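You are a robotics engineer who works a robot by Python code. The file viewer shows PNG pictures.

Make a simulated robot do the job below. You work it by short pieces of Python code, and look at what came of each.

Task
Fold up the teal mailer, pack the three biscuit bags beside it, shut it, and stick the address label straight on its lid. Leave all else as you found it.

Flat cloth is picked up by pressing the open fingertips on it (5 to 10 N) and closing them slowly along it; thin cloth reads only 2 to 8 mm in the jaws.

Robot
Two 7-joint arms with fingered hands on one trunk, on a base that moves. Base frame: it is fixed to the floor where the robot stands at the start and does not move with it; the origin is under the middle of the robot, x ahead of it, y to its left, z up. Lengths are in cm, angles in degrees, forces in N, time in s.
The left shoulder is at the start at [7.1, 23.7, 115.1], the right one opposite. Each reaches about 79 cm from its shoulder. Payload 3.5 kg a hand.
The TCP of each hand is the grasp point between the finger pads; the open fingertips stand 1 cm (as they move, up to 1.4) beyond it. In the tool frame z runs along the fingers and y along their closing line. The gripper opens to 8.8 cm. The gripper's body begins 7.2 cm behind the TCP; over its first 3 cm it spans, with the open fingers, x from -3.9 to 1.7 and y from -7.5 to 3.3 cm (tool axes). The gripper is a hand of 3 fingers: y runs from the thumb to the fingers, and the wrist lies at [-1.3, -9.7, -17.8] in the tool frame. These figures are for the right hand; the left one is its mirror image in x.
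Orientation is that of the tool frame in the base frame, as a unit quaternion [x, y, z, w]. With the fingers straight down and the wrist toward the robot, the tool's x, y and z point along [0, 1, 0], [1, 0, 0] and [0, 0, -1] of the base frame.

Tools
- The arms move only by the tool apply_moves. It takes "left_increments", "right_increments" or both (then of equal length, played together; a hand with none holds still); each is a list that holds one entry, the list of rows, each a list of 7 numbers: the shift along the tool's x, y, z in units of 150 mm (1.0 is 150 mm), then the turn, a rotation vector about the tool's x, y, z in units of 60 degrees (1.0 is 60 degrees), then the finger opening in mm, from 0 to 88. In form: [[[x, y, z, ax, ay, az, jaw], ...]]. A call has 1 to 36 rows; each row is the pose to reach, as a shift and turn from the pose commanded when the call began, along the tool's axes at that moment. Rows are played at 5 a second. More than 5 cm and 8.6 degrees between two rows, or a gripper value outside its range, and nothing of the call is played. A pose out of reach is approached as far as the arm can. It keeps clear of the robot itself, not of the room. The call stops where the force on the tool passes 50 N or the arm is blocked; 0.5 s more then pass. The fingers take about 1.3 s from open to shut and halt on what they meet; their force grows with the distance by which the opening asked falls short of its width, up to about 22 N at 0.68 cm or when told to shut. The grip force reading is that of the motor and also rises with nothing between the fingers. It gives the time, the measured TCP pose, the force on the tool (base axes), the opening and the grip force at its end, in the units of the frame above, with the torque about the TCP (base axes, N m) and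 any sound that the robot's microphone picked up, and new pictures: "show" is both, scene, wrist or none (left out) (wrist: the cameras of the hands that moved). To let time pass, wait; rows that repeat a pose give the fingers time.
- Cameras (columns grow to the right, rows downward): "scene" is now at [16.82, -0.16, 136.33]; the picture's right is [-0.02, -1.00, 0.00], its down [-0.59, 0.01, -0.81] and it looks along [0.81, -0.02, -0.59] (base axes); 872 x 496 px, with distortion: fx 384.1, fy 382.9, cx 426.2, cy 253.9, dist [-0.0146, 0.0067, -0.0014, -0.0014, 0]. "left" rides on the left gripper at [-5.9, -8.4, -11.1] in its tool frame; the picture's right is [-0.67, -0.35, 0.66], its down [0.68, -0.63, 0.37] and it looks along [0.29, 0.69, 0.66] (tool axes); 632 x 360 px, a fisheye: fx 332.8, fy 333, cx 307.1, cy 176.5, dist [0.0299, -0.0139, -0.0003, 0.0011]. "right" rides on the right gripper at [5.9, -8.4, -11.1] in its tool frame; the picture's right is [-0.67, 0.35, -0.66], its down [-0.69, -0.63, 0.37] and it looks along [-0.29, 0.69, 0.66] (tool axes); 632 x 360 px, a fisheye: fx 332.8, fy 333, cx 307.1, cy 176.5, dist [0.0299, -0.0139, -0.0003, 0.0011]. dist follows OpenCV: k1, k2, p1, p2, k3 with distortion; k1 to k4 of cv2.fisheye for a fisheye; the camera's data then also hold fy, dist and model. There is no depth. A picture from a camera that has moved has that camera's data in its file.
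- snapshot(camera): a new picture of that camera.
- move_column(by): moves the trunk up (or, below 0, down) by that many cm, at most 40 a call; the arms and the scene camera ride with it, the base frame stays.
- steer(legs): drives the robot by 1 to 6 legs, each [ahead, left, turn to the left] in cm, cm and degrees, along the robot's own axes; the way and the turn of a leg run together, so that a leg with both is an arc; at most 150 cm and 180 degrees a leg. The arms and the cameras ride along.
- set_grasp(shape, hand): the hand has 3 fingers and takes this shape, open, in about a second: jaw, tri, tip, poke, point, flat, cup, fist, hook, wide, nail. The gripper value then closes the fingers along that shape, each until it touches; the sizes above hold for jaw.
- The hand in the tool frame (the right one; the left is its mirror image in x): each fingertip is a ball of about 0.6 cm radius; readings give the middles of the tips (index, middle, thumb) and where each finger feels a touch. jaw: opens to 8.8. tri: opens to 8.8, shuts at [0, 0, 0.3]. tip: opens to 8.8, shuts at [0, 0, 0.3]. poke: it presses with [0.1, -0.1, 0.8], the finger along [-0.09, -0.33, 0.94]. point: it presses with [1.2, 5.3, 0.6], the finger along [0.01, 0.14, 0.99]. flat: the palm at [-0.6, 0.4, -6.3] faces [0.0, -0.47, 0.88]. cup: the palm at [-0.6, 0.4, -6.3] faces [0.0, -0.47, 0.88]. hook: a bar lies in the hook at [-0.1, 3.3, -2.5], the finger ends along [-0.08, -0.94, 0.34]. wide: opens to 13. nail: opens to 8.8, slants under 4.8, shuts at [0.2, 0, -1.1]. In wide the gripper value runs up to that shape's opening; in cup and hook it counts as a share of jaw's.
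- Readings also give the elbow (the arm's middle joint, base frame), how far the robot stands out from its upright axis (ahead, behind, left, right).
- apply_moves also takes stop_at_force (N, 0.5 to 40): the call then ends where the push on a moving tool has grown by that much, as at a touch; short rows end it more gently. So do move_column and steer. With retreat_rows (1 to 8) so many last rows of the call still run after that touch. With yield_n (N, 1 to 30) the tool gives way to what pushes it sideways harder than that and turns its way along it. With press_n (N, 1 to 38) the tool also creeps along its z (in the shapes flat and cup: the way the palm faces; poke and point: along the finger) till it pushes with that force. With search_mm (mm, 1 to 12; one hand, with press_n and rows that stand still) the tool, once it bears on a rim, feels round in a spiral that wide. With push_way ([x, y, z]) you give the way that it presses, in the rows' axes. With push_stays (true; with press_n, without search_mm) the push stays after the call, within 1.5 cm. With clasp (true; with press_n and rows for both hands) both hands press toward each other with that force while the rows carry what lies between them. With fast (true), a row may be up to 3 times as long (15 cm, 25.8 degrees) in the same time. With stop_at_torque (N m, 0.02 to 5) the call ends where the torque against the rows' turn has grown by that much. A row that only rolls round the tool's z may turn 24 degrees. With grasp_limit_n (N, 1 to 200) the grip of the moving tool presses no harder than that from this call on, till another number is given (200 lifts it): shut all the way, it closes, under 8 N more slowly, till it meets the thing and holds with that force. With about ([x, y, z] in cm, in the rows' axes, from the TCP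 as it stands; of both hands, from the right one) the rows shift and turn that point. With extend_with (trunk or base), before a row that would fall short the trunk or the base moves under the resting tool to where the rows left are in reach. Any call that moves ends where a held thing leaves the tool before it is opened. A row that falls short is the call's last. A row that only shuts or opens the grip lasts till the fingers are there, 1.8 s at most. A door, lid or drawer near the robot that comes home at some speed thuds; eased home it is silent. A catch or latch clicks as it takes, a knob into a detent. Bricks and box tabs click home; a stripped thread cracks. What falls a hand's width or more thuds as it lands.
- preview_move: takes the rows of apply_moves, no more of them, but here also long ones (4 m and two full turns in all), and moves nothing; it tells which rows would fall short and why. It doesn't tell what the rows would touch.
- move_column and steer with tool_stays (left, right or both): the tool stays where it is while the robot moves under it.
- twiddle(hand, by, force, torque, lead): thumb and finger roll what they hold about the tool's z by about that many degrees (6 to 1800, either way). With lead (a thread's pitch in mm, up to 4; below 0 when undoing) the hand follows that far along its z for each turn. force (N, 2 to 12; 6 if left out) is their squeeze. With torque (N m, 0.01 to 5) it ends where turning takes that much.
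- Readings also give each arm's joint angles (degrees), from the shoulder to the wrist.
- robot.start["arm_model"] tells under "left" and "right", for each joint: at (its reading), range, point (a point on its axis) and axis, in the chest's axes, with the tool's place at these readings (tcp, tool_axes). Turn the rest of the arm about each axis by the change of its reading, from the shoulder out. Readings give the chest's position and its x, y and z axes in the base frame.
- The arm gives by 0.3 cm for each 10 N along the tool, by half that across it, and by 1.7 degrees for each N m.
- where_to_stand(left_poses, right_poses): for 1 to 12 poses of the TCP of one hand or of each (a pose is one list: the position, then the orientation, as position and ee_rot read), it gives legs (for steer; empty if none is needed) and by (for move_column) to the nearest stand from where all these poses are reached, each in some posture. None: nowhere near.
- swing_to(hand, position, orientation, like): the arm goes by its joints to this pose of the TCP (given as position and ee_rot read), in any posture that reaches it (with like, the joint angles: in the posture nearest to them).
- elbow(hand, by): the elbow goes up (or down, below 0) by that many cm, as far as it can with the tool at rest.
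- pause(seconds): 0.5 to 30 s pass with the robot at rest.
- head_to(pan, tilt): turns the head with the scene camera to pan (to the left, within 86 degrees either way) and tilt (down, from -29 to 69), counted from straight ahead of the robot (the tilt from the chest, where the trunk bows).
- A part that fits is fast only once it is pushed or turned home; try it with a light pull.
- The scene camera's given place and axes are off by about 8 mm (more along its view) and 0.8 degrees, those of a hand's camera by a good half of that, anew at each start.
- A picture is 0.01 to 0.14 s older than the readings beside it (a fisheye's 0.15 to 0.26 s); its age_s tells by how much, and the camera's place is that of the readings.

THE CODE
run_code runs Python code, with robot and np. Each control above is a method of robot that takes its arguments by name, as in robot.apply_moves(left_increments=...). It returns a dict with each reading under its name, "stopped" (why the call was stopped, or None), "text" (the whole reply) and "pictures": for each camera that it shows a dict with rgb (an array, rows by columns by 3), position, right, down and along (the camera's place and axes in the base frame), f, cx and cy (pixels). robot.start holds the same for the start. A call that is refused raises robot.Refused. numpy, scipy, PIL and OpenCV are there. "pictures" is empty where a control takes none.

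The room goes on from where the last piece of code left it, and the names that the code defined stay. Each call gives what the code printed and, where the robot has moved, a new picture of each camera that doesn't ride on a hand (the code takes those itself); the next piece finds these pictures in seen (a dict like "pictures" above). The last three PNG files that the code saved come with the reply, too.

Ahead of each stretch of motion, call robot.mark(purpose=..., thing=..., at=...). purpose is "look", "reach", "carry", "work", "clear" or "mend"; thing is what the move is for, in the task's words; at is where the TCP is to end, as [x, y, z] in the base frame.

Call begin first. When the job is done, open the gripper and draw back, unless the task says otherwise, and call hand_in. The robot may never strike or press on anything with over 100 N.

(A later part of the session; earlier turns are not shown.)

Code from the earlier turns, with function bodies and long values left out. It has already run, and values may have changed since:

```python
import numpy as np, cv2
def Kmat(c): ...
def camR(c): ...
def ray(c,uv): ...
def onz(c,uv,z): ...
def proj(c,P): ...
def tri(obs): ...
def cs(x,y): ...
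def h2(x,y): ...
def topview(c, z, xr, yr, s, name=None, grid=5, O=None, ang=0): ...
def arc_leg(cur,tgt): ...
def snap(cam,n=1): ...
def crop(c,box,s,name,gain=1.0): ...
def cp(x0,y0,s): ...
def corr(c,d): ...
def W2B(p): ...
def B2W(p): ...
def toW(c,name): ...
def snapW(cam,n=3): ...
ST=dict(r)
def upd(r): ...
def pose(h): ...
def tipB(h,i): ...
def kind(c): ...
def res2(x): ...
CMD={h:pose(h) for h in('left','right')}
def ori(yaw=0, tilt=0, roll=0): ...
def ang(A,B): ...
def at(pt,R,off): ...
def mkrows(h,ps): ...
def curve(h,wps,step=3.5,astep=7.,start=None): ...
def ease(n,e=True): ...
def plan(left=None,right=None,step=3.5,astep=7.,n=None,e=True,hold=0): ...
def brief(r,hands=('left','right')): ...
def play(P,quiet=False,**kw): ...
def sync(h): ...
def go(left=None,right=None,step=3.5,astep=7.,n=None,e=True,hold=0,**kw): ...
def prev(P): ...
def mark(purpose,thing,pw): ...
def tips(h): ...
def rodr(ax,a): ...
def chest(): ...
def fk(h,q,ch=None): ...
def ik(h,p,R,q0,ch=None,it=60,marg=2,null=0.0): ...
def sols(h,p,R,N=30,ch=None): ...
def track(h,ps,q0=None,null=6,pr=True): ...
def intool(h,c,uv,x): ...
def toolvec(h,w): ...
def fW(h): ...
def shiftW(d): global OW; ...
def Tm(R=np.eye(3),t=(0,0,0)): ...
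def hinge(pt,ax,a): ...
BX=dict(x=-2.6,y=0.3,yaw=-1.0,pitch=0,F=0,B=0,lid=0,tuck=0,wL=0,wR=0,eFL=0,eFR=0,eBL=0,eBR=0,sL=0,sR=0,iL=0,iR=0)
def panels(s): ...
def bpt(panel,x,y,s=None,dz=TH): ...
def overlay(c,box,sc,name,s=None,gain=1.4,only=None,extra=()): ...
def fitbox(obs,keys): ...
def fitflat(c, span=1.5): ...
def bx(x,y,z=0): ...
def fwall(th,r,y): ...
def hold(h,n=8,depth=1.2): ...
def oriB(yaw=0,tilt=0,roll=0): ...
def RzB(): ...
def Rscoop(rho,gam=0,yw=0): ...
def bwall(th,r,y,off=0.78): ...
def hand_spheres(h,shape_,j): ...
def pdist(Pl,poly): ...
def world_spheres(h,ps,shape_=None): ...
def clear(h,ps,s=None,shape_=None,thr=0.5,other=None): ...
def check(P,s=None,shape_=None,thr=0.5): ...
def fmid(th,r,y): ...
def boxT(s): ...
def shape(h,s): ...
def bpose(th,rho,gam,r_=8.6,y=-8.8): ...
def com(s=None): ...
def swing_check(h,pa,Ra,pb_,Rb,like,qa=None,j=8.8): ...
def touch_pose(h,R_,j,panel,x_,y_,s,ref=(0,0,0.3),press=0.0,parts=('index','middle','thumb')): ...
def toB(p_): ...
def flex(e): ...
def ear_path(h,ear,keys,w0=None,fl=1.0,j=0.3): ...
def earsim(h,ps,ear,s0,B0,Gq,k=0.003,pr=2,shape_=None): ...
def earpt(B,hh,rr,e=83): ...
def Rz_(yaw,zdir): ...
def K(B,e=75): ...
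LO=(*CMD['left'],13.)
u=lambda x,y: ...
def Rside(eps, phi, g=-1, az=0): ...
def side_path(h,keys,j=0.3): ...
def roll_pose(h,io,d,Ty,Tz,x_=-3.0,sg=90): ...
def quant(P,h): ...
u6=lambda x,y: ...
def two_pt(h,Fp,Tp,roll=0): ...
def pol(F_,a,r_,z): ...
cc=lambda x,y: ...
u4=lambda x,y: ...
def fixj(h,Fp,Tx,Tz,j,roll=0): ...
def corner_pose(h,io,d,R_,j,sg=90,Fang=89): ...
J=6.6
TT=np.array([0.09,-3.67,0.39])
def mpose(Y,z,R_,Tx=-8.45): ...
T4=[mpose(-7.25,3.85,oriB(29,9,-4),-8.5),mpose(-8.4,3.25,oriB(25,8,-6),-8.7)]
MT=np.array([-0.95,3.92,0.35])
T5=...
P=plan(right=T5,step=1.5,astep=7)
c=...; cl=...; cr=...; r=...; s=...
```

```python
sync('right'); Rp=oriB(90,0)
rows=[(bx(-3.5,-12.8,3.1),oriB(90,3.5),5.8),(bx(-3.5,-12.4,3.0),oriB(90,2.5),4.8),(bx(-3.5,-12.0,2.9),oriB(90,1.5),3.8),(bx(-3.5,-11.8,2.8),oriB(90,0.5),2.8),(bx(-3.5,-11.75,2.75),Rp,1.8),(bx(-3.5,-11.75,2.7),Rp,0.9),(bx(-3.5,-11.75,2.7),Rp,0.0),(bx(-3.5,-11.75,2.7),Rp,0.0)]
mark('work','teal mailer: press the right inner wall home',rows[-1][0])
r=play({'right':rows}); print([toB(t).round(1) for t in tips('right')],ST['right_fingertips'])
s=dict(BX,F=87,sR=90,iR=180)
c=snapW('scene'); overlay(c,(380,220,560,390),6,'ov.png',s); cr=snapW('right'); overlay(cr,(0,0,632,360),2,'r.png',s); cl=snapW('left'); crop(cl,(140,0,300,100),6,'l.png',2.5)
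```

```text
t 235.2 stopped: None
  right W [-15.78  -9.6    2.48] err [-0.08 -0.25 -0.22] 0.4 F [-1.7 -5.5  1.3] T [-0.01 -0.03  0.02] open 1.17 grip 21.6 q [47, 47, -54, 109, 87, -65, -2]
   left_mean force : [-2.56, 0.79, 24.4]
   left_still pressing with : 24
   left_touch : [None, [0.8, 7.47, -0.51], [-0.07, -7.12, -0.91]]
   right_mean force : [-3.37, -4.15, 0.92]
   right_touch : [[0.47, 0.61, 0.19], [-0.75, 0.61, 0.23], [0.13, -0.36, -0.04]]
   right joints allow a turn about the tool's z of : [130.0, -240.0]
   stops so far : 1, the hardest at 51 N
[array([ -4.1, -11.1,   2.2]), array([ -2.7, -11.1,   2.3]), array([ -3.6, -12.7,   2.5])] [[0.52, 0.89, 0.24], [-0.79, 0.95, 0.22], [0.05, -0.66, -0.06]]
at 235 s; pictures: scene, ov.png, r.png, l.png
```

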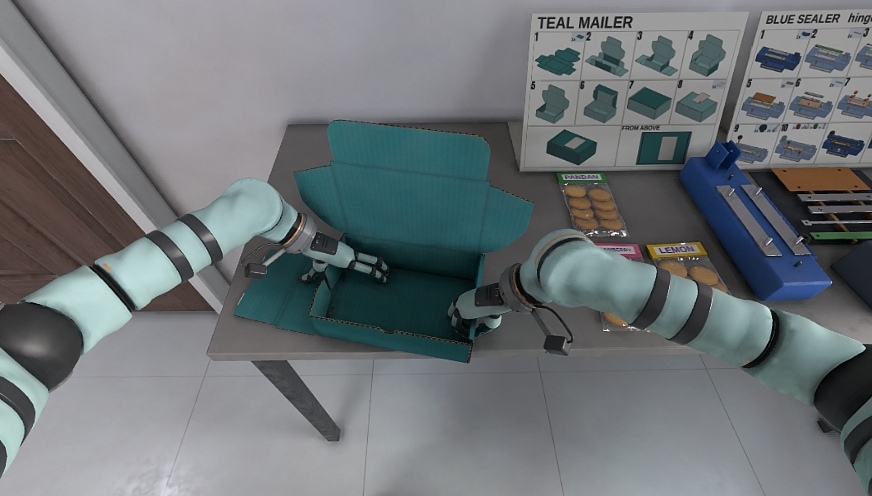

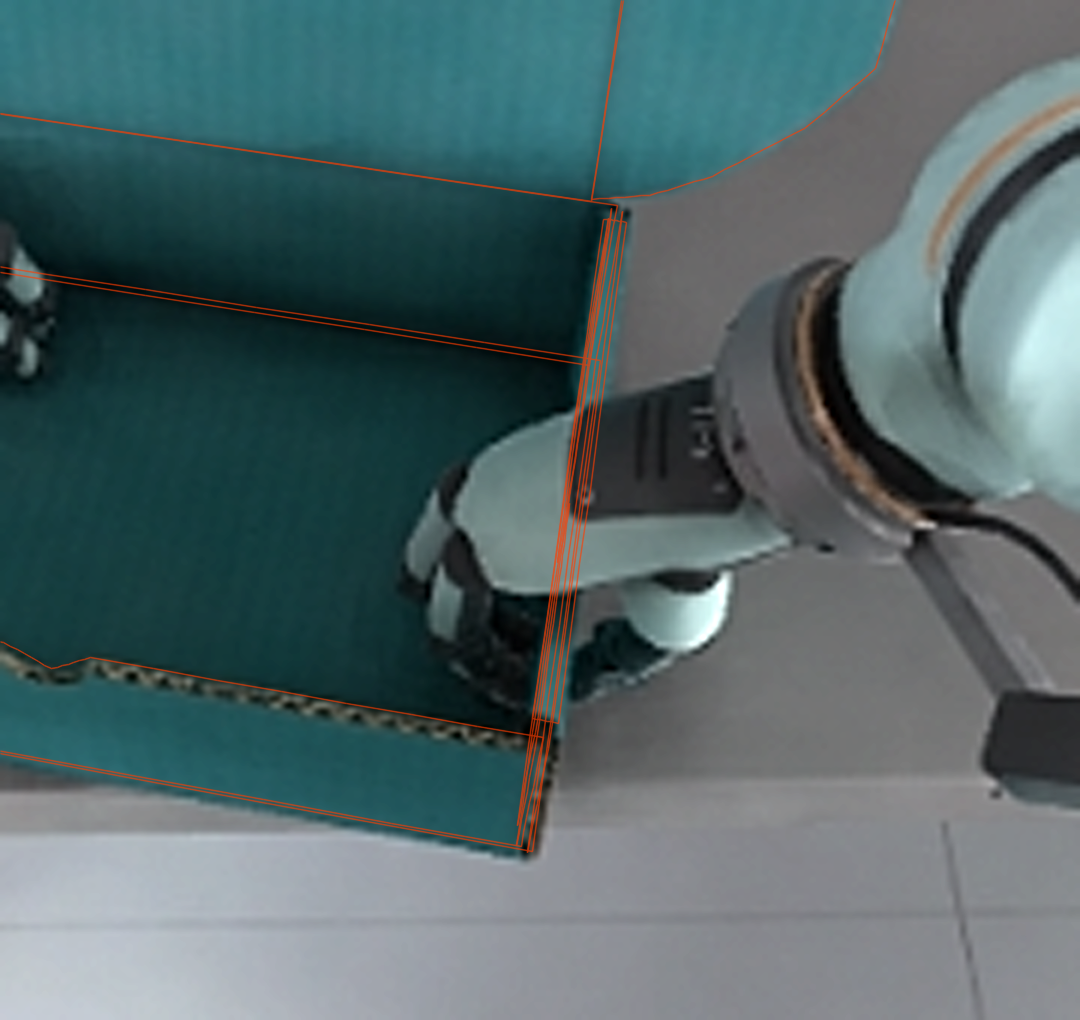

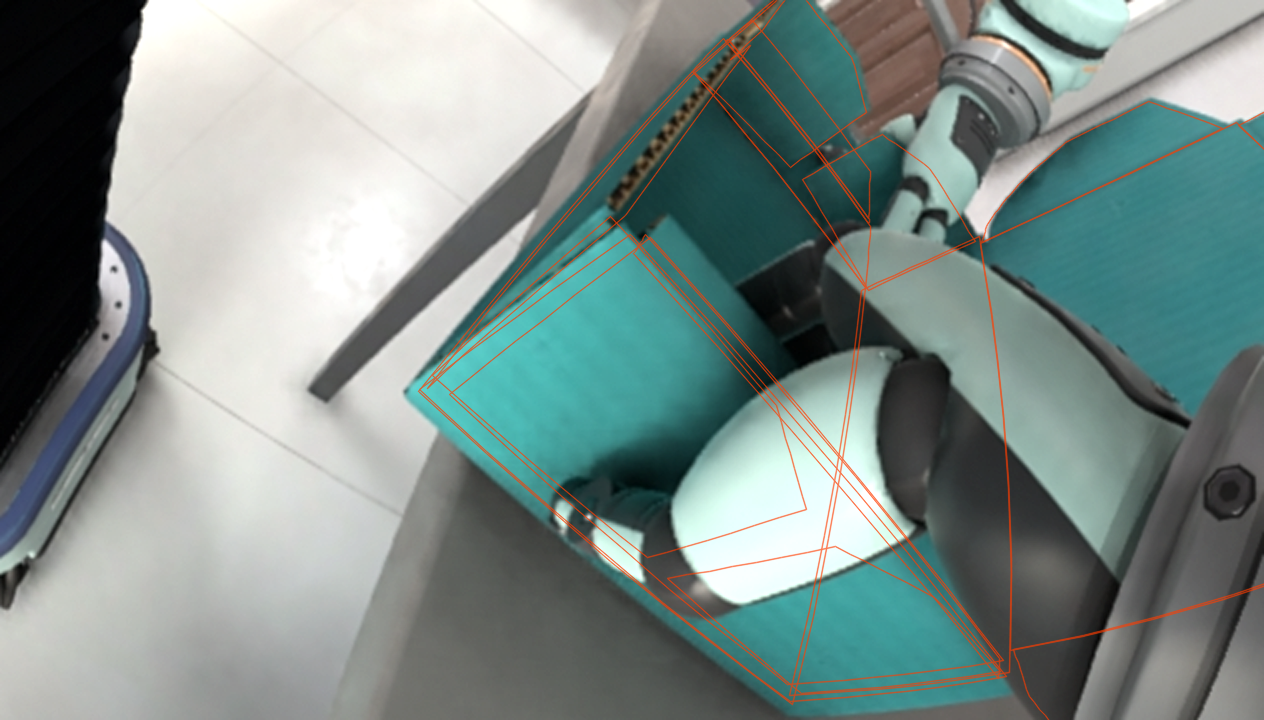

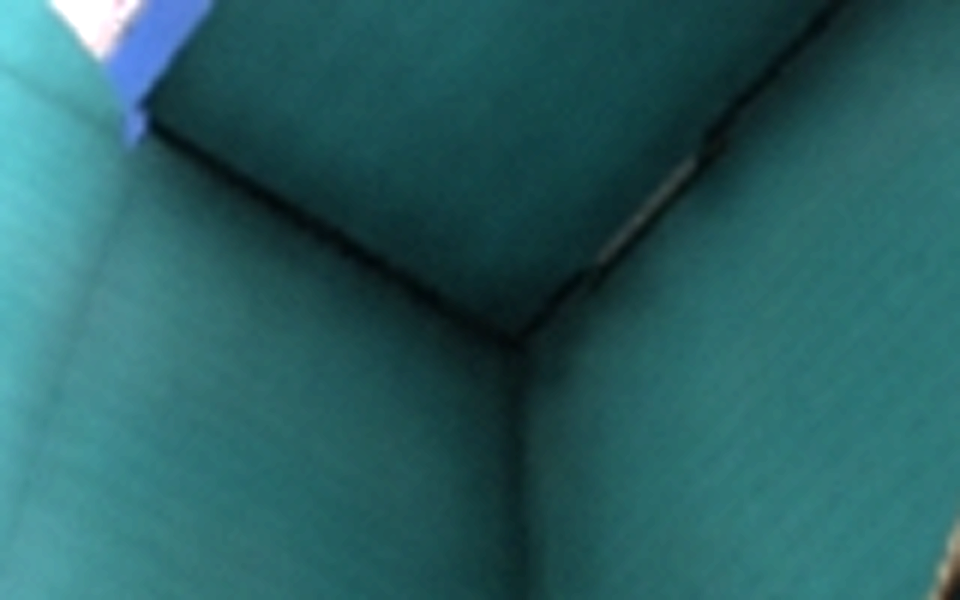

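```python
p_,R_=pose('right'); 
r=play({'right':[(p_+RzB()@[0,-0.08,0],CMD['right'][1],0.0)]*3},press_n=25,push_way=toolvec('right',(0,0,-1))); print([toB(t).round(1) for t in tips('right')],ST['right_fingertips'])
c=snapW('scene'); overlay(c,(380,220,560,390),6,'ov.png',s); cr=snapW('right'); crop(cr,(180,40,480,360),3,'r.png',1.3); cl=snapW('left'); crop(cl,(140,0,300,100),6,'l.png',2.5)
```

```text
t 236.4 stopped: None
  right W [-15.93  -9.63   2.09] err [-0.13  0.05 -0.39] 0.5 F [ 0.3 -1.3 22.3] T [ 0.04 -0.04 -0.05] open 1.27 grip 21.8 q [46, 47, -54, 108, 87, -64, -3]
   left_mean force : [-1.56, -1.35, 23.72]
   left_still pressing with : 24
   left_touch : [None, [0.78, 7.48, -0.57], [-0.1, -7.12, -0.84]]
   right_mean force : [-0.02, -1.48, 21.13]
   right_touch : [[0.59, 0.61, 0.14], [-0.82, 0.54, 0.14], [0.17, -0.34, -0.01]]
   right joints allow a turn about the tool's z of : [120.0, -240.0]
   stops so far : 1, the hardest at 51 N
[array([ -4.2, -11.2,   1.9]), array([ -2.8, -11.1,   2. ]), array([ -3.7, -12.7,   2.1])] [[0.53, 0.92, 0.15], [-0.86, 0.98, 0.1], [0.04, -0.66, -0.04]]
at 236 s; pictures: scene, ov.png, r.png, l.png
```

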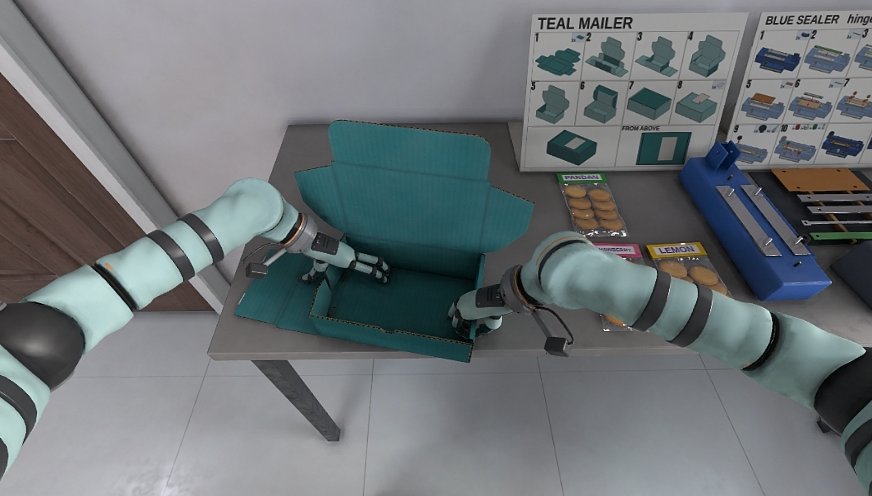

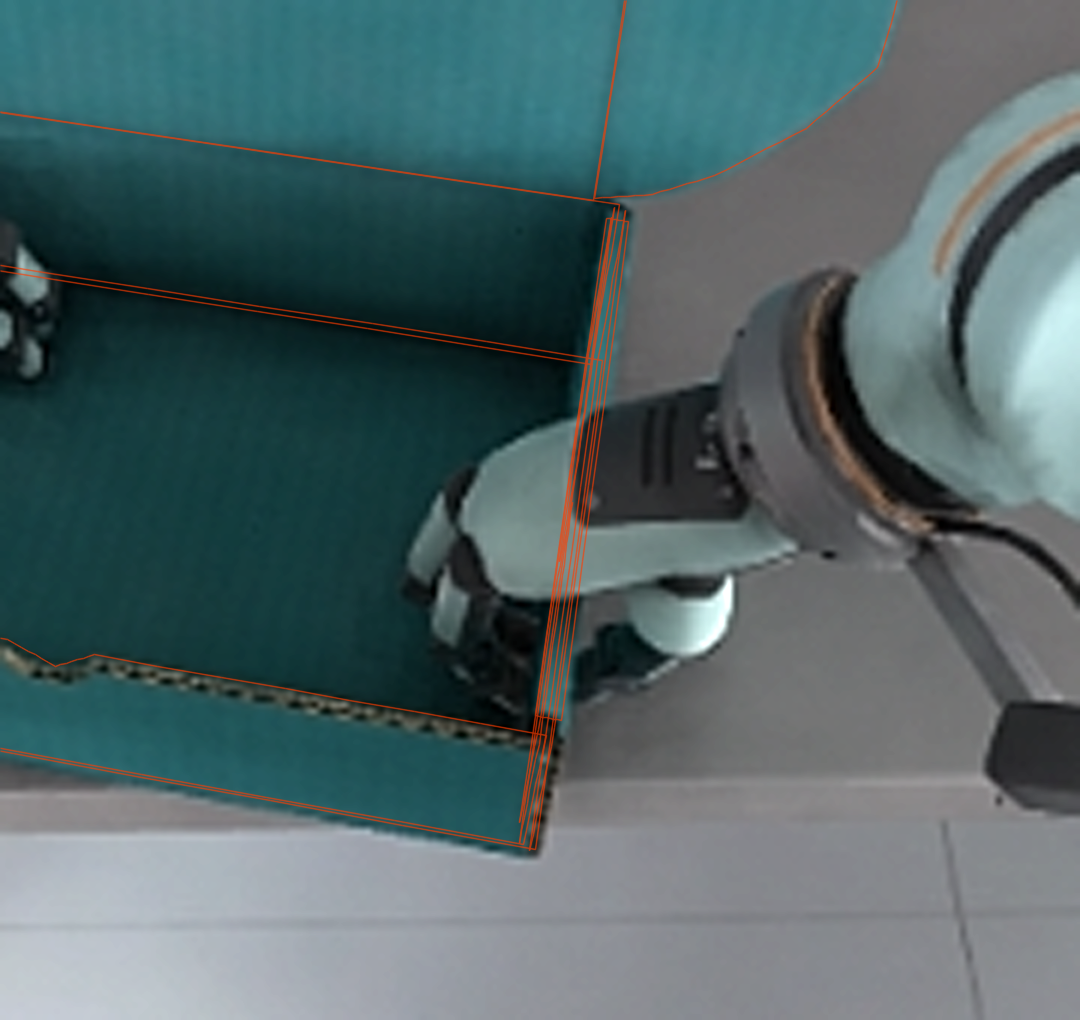

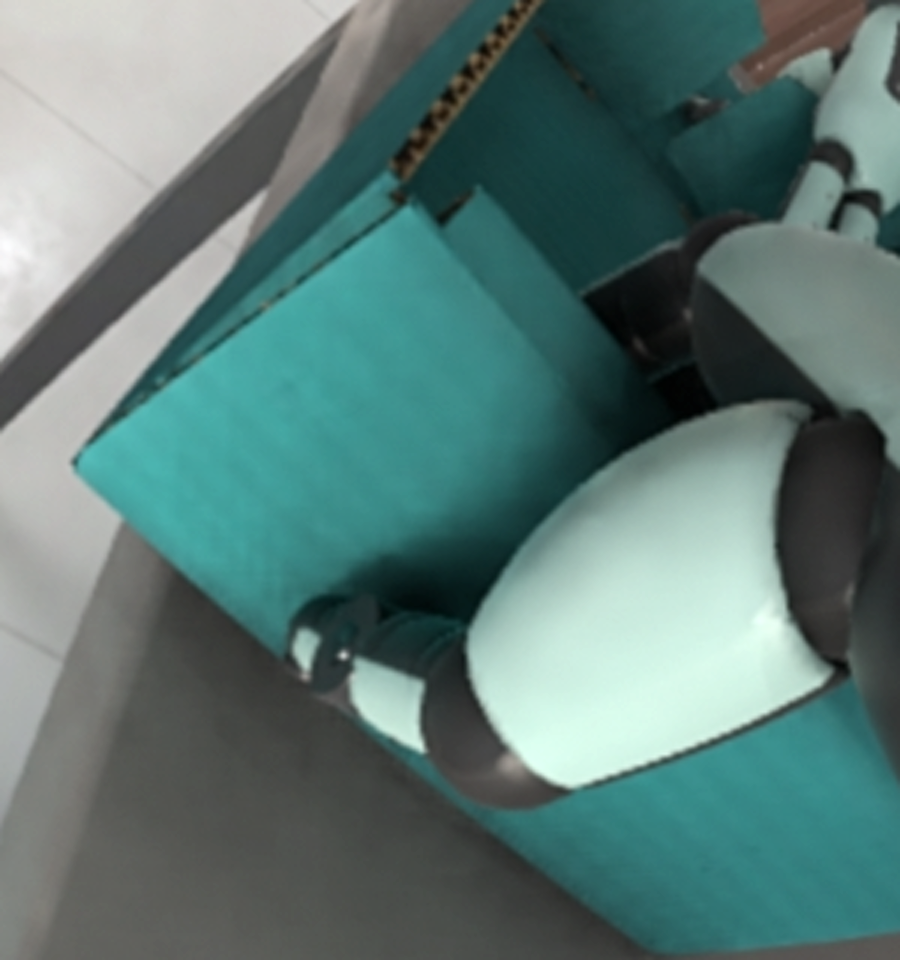

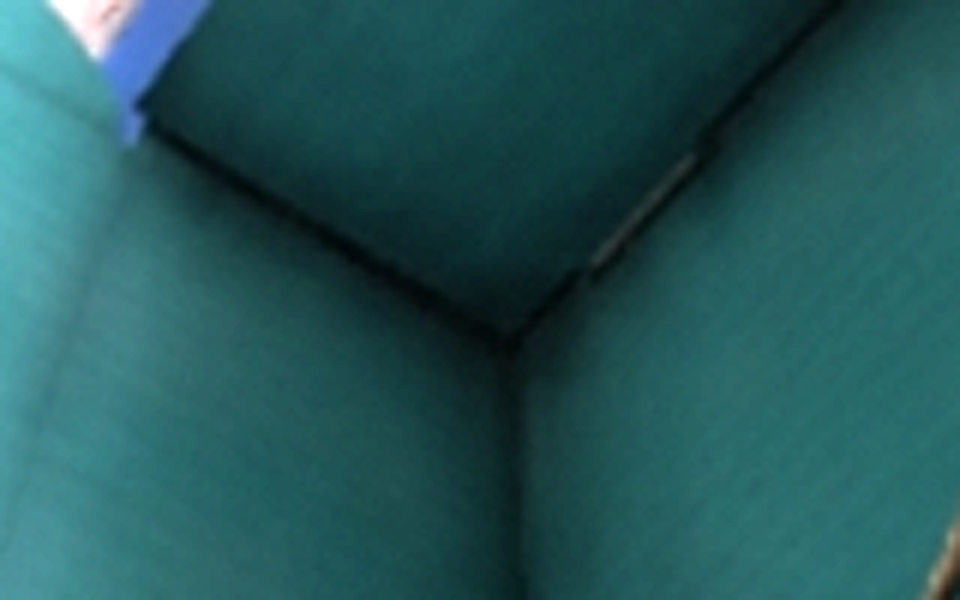

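```python
p_,R_=pose('right'); print(toB(p_)); Rt=oriB(90,8)
rows=[(bx(-3.6,-11.9,2.4),oriB(90,3),0.0),(bx(-3.6,-11.85,2.25),oriB(90,6),0.0),(bx(-3.6,-11.8,2.0),Rt,0.0)]
r=play({'right':rows},grasp_limit_n=5)
rows=[(bx(-3.6,-11.75,2.0),Rt,0.0),(bx(-3.6,-11.7,2.0),Rt,0.0),(bx(-3.6,-11.65,2.0),Rt,0.0),(bx(-3.6,-11.6,2.0),Rt,0.0),(bx(-3.6,-11.6,2.0),Rt,0.0)]
r=play({'right':rows},press_n=32,push_way=toolvec('right',(0,0,-1))); print([toB(t).round(1) for t in tips('right')],ST['right_fingertips'])
c=snapW('scene'); overlay(c,(380,220,560,390),6,'ov.png',s); cr=snapW('right'); crop(cr,(180,40,480,360),3,'r.png',1.3); cl=snapW('left'); crop(cl,(140,0,300,100),6,'l.png',2.5)
```

```text
[ -3.66927172 -12.07035324   2.09      ]
t 237.6 stopped: None
  right W [-15.76  -9.46   2.11] err [ 0.04 -0.08  0.11] 0.5 F [-1.6 -1.6  3.7] T [-0.03 -0.    0.02] open 1.27 grip 5.5 q [41, 48, -50, 108, 89, -57, -12]
   left_still pressing with : 24
   left_touch : [None, [0.76, 7.33, -0.56], [-0.23, -7.1, -0.9]]
   right_touch : [[0.48, 0.48, 0.17], [-0.92, 0.57, 0.22], [0.09, -0.4, 0.11]]
   right joints allow a turn about the tool's z of : [120.0, -230.0]
   stops so far : 1, the hardest at 51 N
t 238.8 stopped: None
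  right W [-15.64  -9.37   1.12] err [ 0.13 -0.19 -0.88] 0.9 F [ 0.7 -1.2 28.4] T [-0.42  0.26 -0.01] open 1.28 grip 5.1 q [41, 46, -51, 107, 88, -57, -13]
   left_still pressing with : 24
   left_touch : [None, [0.76, 7.51, -0.6], [-0.08, -7.11, -0.89]]
   right_touch : [[0.89, 0.96, 0.91], [-0.78, 0.67, 0.62], [0.2, -1.13, 0.74]]
   right joints allow a turn about the tool's z of : [120.0, -230.0]
   stops so far : 1, the hardest at 51 N
[array([ -3.9, -10.8,   0.9]), array([ -2.5, -10.8,   0.9]), array([ -3.4, -12.8,   0.8])] [[0.43, 0.96, 0.31], [-0.96, 0.96, 0.33], [-0.05, -1.07, 0.15]]
at 239 s; pictures: scene, ov.png, r.png, l.png
```

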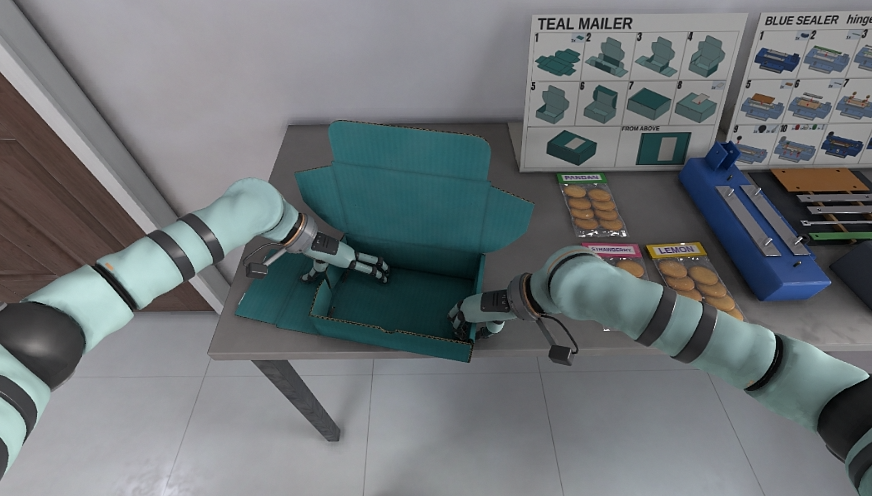

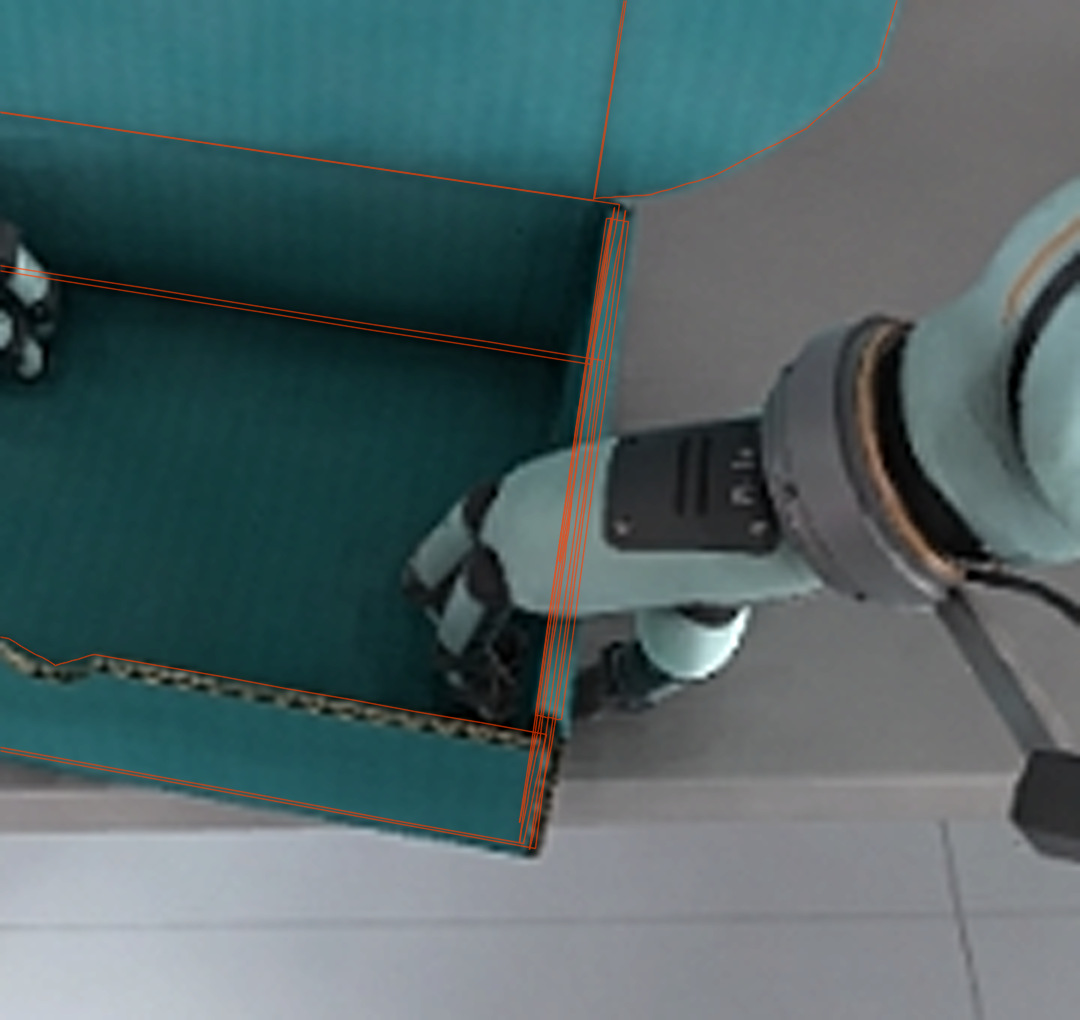

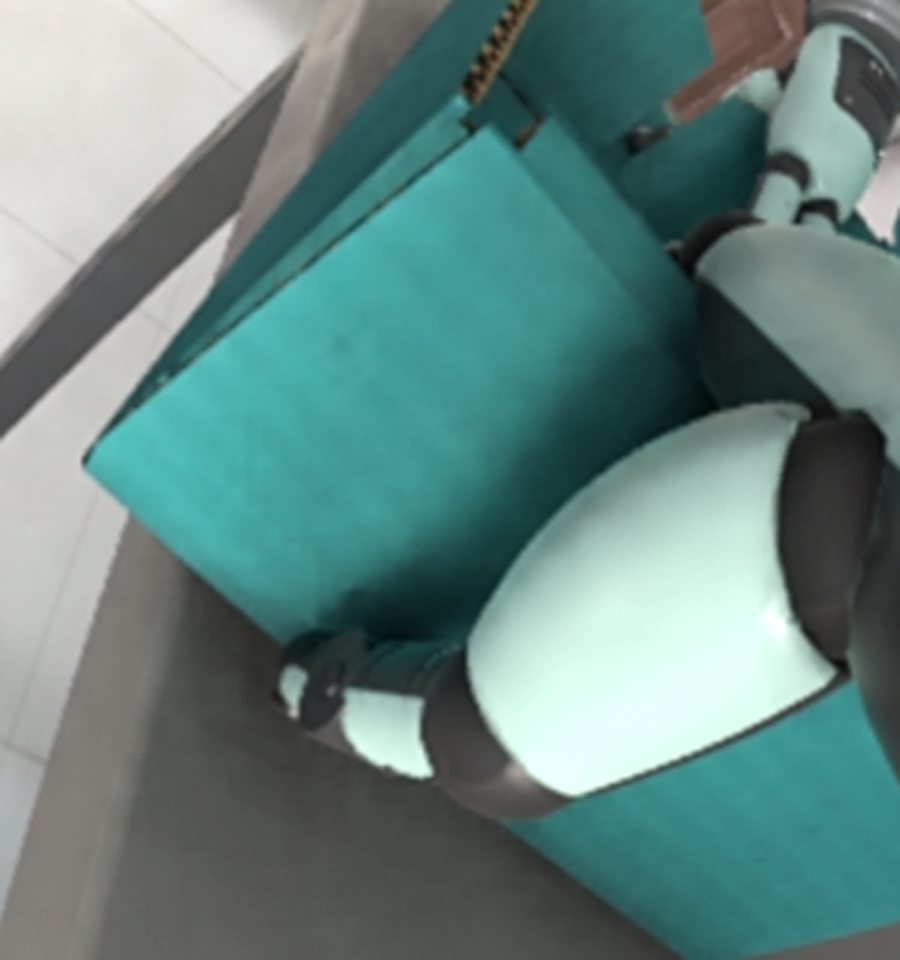

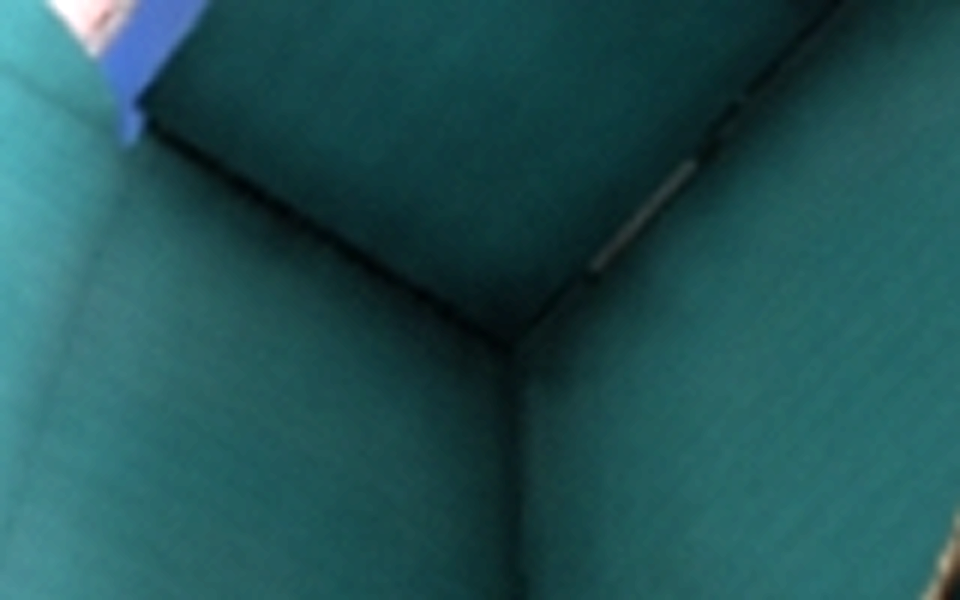

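```python
sync('right'); Rt=oriB(90,7,24)
W_=[(bx(-3.6,-11.85,2.4),oriB(90,7,8),0.0),(bx(-3.6,-11.85,3.4),Rt,0.0)]
P=plan(right=W_,step=1.0,astep=6,e=False); check(P,dict(BX,sR=90,iR=180),thr=0.8); r=prev(P)
if 'every row is in reach' in r['text']:
    r=play(P,grasp_limit_n=4.5)
    r=go(right=[(bx(-3.6,-11.85,2.0),Rt,0.0)],n=5,e=False,stop_at_force=14); print([toB(t).round(1) for t in tips('right')])
    c=snapW('scene'); overlay(c,(380,220,560,390),6,'ov.png',s); cr=snapW('right'); crop(cr,(180,40,480,360),3,'r.png',1.3); cl=snapW('left'); crop(cl,(140,0,300,100),6,'l.png',2.5)
```

```text
right 5 rows; near: {'index-base': [0.4, 0, 0], 'middle-base': [0.3, 0, 0], 'thumb-base': [0.4, 0, 0], 'index-eFR': [-0.3, 0, 4], 'middle-eFR': [-0.3, 0, 4], 'thumb-eFR': [-0.2, 0, 4], 'palm-eFR': [0.4, 0, 0], 'index-sR': [0.0, 0, 4], 'middle-sR': [0.0, 0, 4], 'thumb-sR': [-0.5, 0, 4], 'thenar-sR': [0.7, 0, 2], 'palm-sR': [-0.0, 0, 1], 'index-pR': [0.3, 0, 4], 'middle-pR': [0.5, 0, 1], 'palm-pR': [-0.2, 0, 1], 'index-iR': [-0.6, 0, 4], 'middle-iR': [-0.6, 0, 4], 'thumb-iR': [0.1, 0, 4], 'palm-iR': [-0.2, 0, 1], 'index-table': [0.7, 0, 0], 'middle-table': [0.5, 0, 0], 'thumb-table': [0.6, 0, 0], 'thenar-pR': [0.7, 1, 2]}
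every row is in reach
right fingertips at the last pose, as now bent (base frame): [[73.9, 41.3, 81.1], [75.0, 40.7, 80.5], [73.3, 39.3, 80.7]]
t 240.2 stopped: None
  right W [-15.9   -9.47   3.24] err [-0.08 -0.04 -0.16] 0.8 F [-0.6  0.1 -1.7] T [-0.02 -0.01 -0.03] open 1.14 grip 4.3 q [49, 44, -52, 90, 125, -72, -18]
   left_still pressing with : 24
   left_touch : [None, [0.8, 7.44, -0.6], [-0.11, -7.13, -0.95]]
   right_touch : [[0.49, 0.63, 0.21], [-0.81, 0.5, 0.23], [-0.1, -0.35, 0.15]]
   right joints allow a turn about the tool's z of : [180.0, -70.0]
   stops so far : 1, the hardest at 51 N
t 241.7 stopped: None
  right W [-15.79  -9.27   2.2 ] err [0.03 0.15 0.2 ] 0.5 F [ 0.7  1.8 11.8] T [-0.32 -0.25  0.15] open 1.15 grip 4.2 q [48, 43, -53, 89, 124, -72, -19]
   left_still pressing with : 24
   left_touch : [None, [0.81, 7.55, -0.67], [-0.03, -7.14, -0.97]]
   right_touch : [[0.52, 0.62, 0.22], [-0.88, 0.42, 0.13], [-0.04, -0.49, 0.23]]
   right joints allow a turn about the tool's z of : [180.0, -70.0]
   stops so far : 1, the hardest at 51 N
[array([ -4.1, -10.8,   2.3]), array([ -2.8, -10.7,   1.7]), array([ -3.7, -12.7,   1.9])]
at 242 s; pictures: scene, ov.png, r.png, l.png
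```

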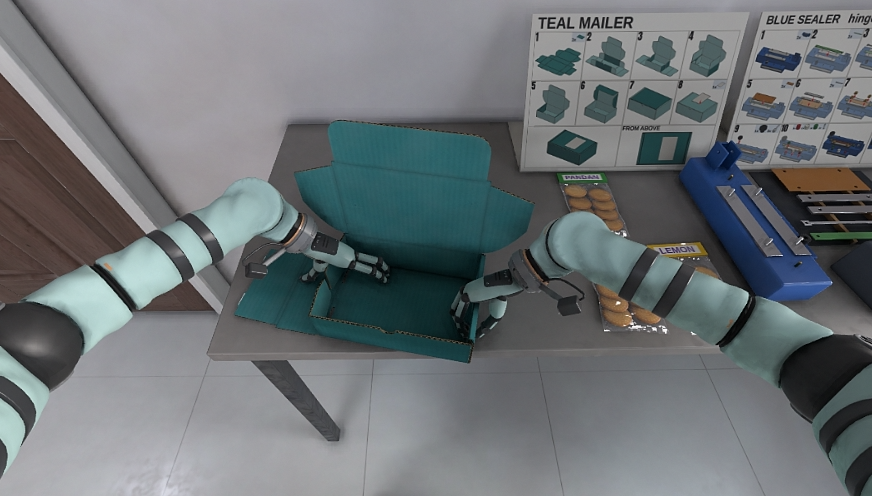

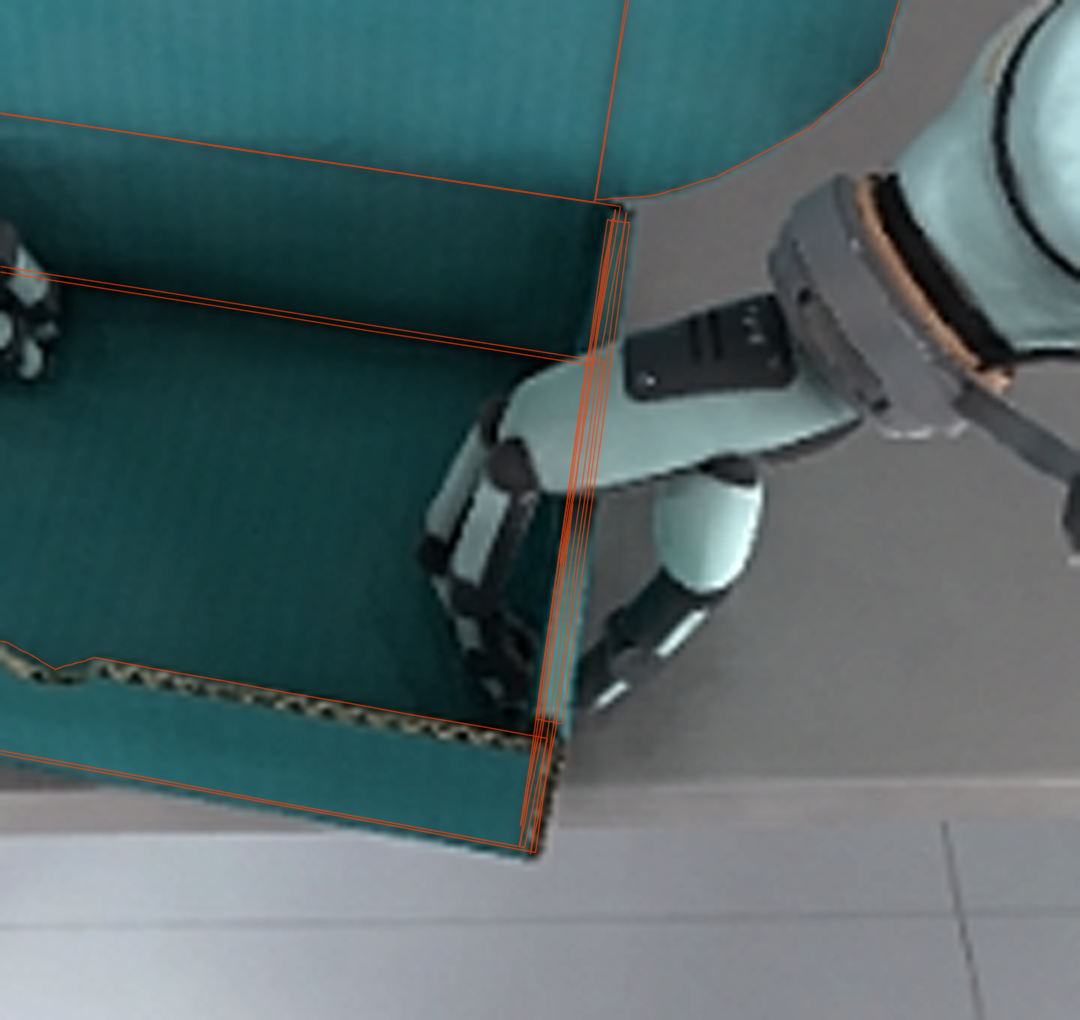

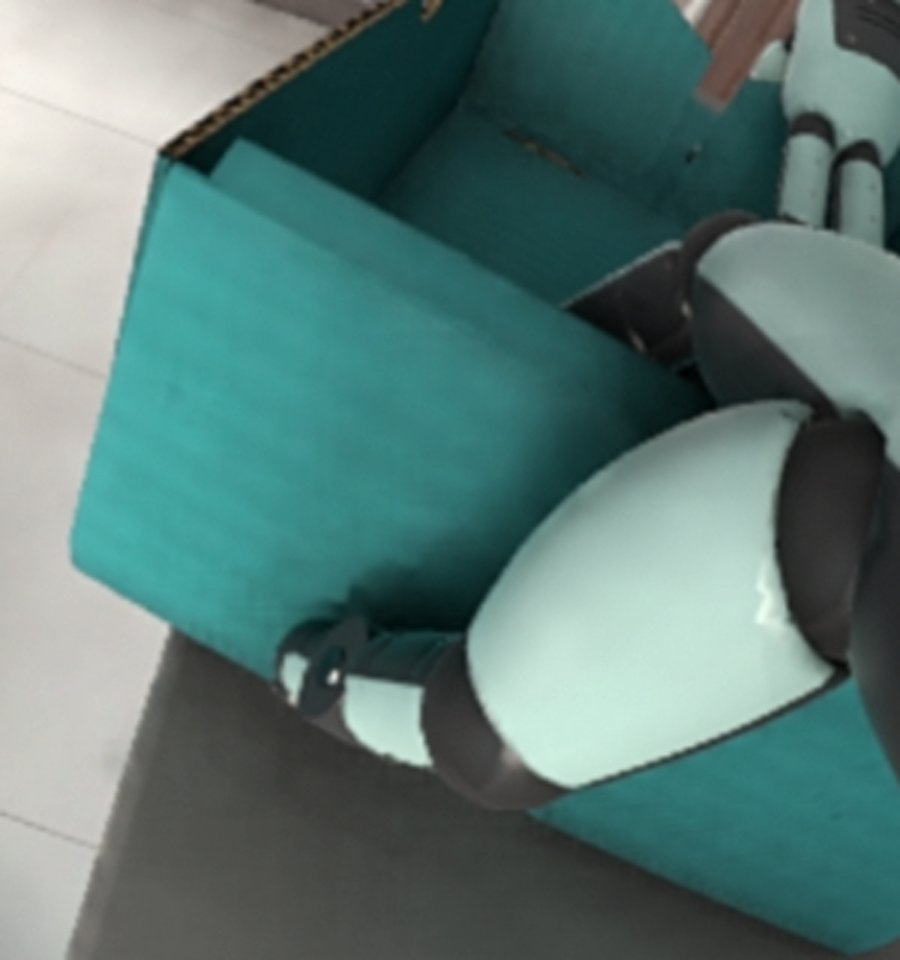

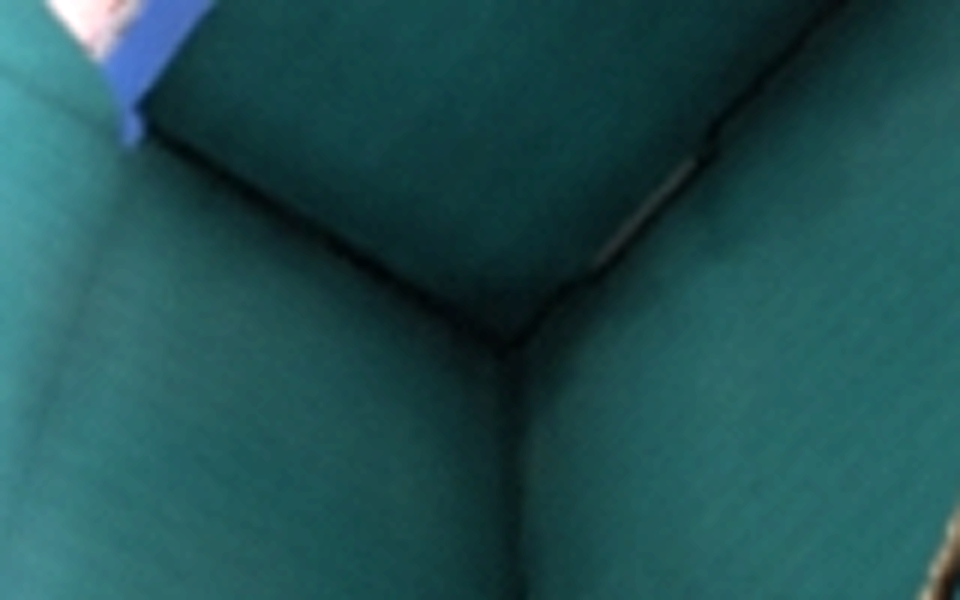

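```python
sync('right'); p_,_=CMD['right']
rows=[(p_,oriB(90,t,24),0.0) for t in (7,6.3,5.5,4.7,4,3.5,3.5,3.5)]
r=play({'right':rows},press_n=32,push_way=toolvec('right',(0,0,-1))); print([toB(t).round(1) for t in tips('right')])
c=snapW('scene'); overlay(c,(380,220,560,390),6,'ov.png',s); cr=snapW('right'); crop(cr,(180,40,480,360),3,'r.png',1.3); cl=snapW('left'); crop(cl,(140,0,300,100),6,'l.png',2.5)
```

```text
t 243.6 stopped: None
  right W [-15.66  -9.41   1.57] err [ 0.19 -0.14 -0.31] 1.6 F [-0.7 -1.5 31.1] T [-0.19 -0.94  0.07] open 1.05 grip 4.9 q [50, 42, -54, 88, 121, -72, -17]
   left_mean force : [1.03, -0.43, 23.77]
   left_still pressing with : 24
   left_touch : [None, [0.86, 7.4, -0.64], [-0.08, -7.19, -0.97]]
   right_mean force : [-0.82, -1.87, 31.17]
   right_touch : [[0.48, 0.42, 0.21], [-1.34, 0.67, 0.69], [0.08, -0.63, 0.31]]
   right joints allow a turn about the tool's z of : [170.0, -70.0]
   heard : click, click
   stops so far : 1, the hardest at 51 N
[array([ -3.9, -10.9,   1.6]), array([ -2.6, -10.9,   1.1]), array([ -3.6, -12.9,   1.3])]
at 244 s; pictures: scene, ov.png, r.png, l.png
```

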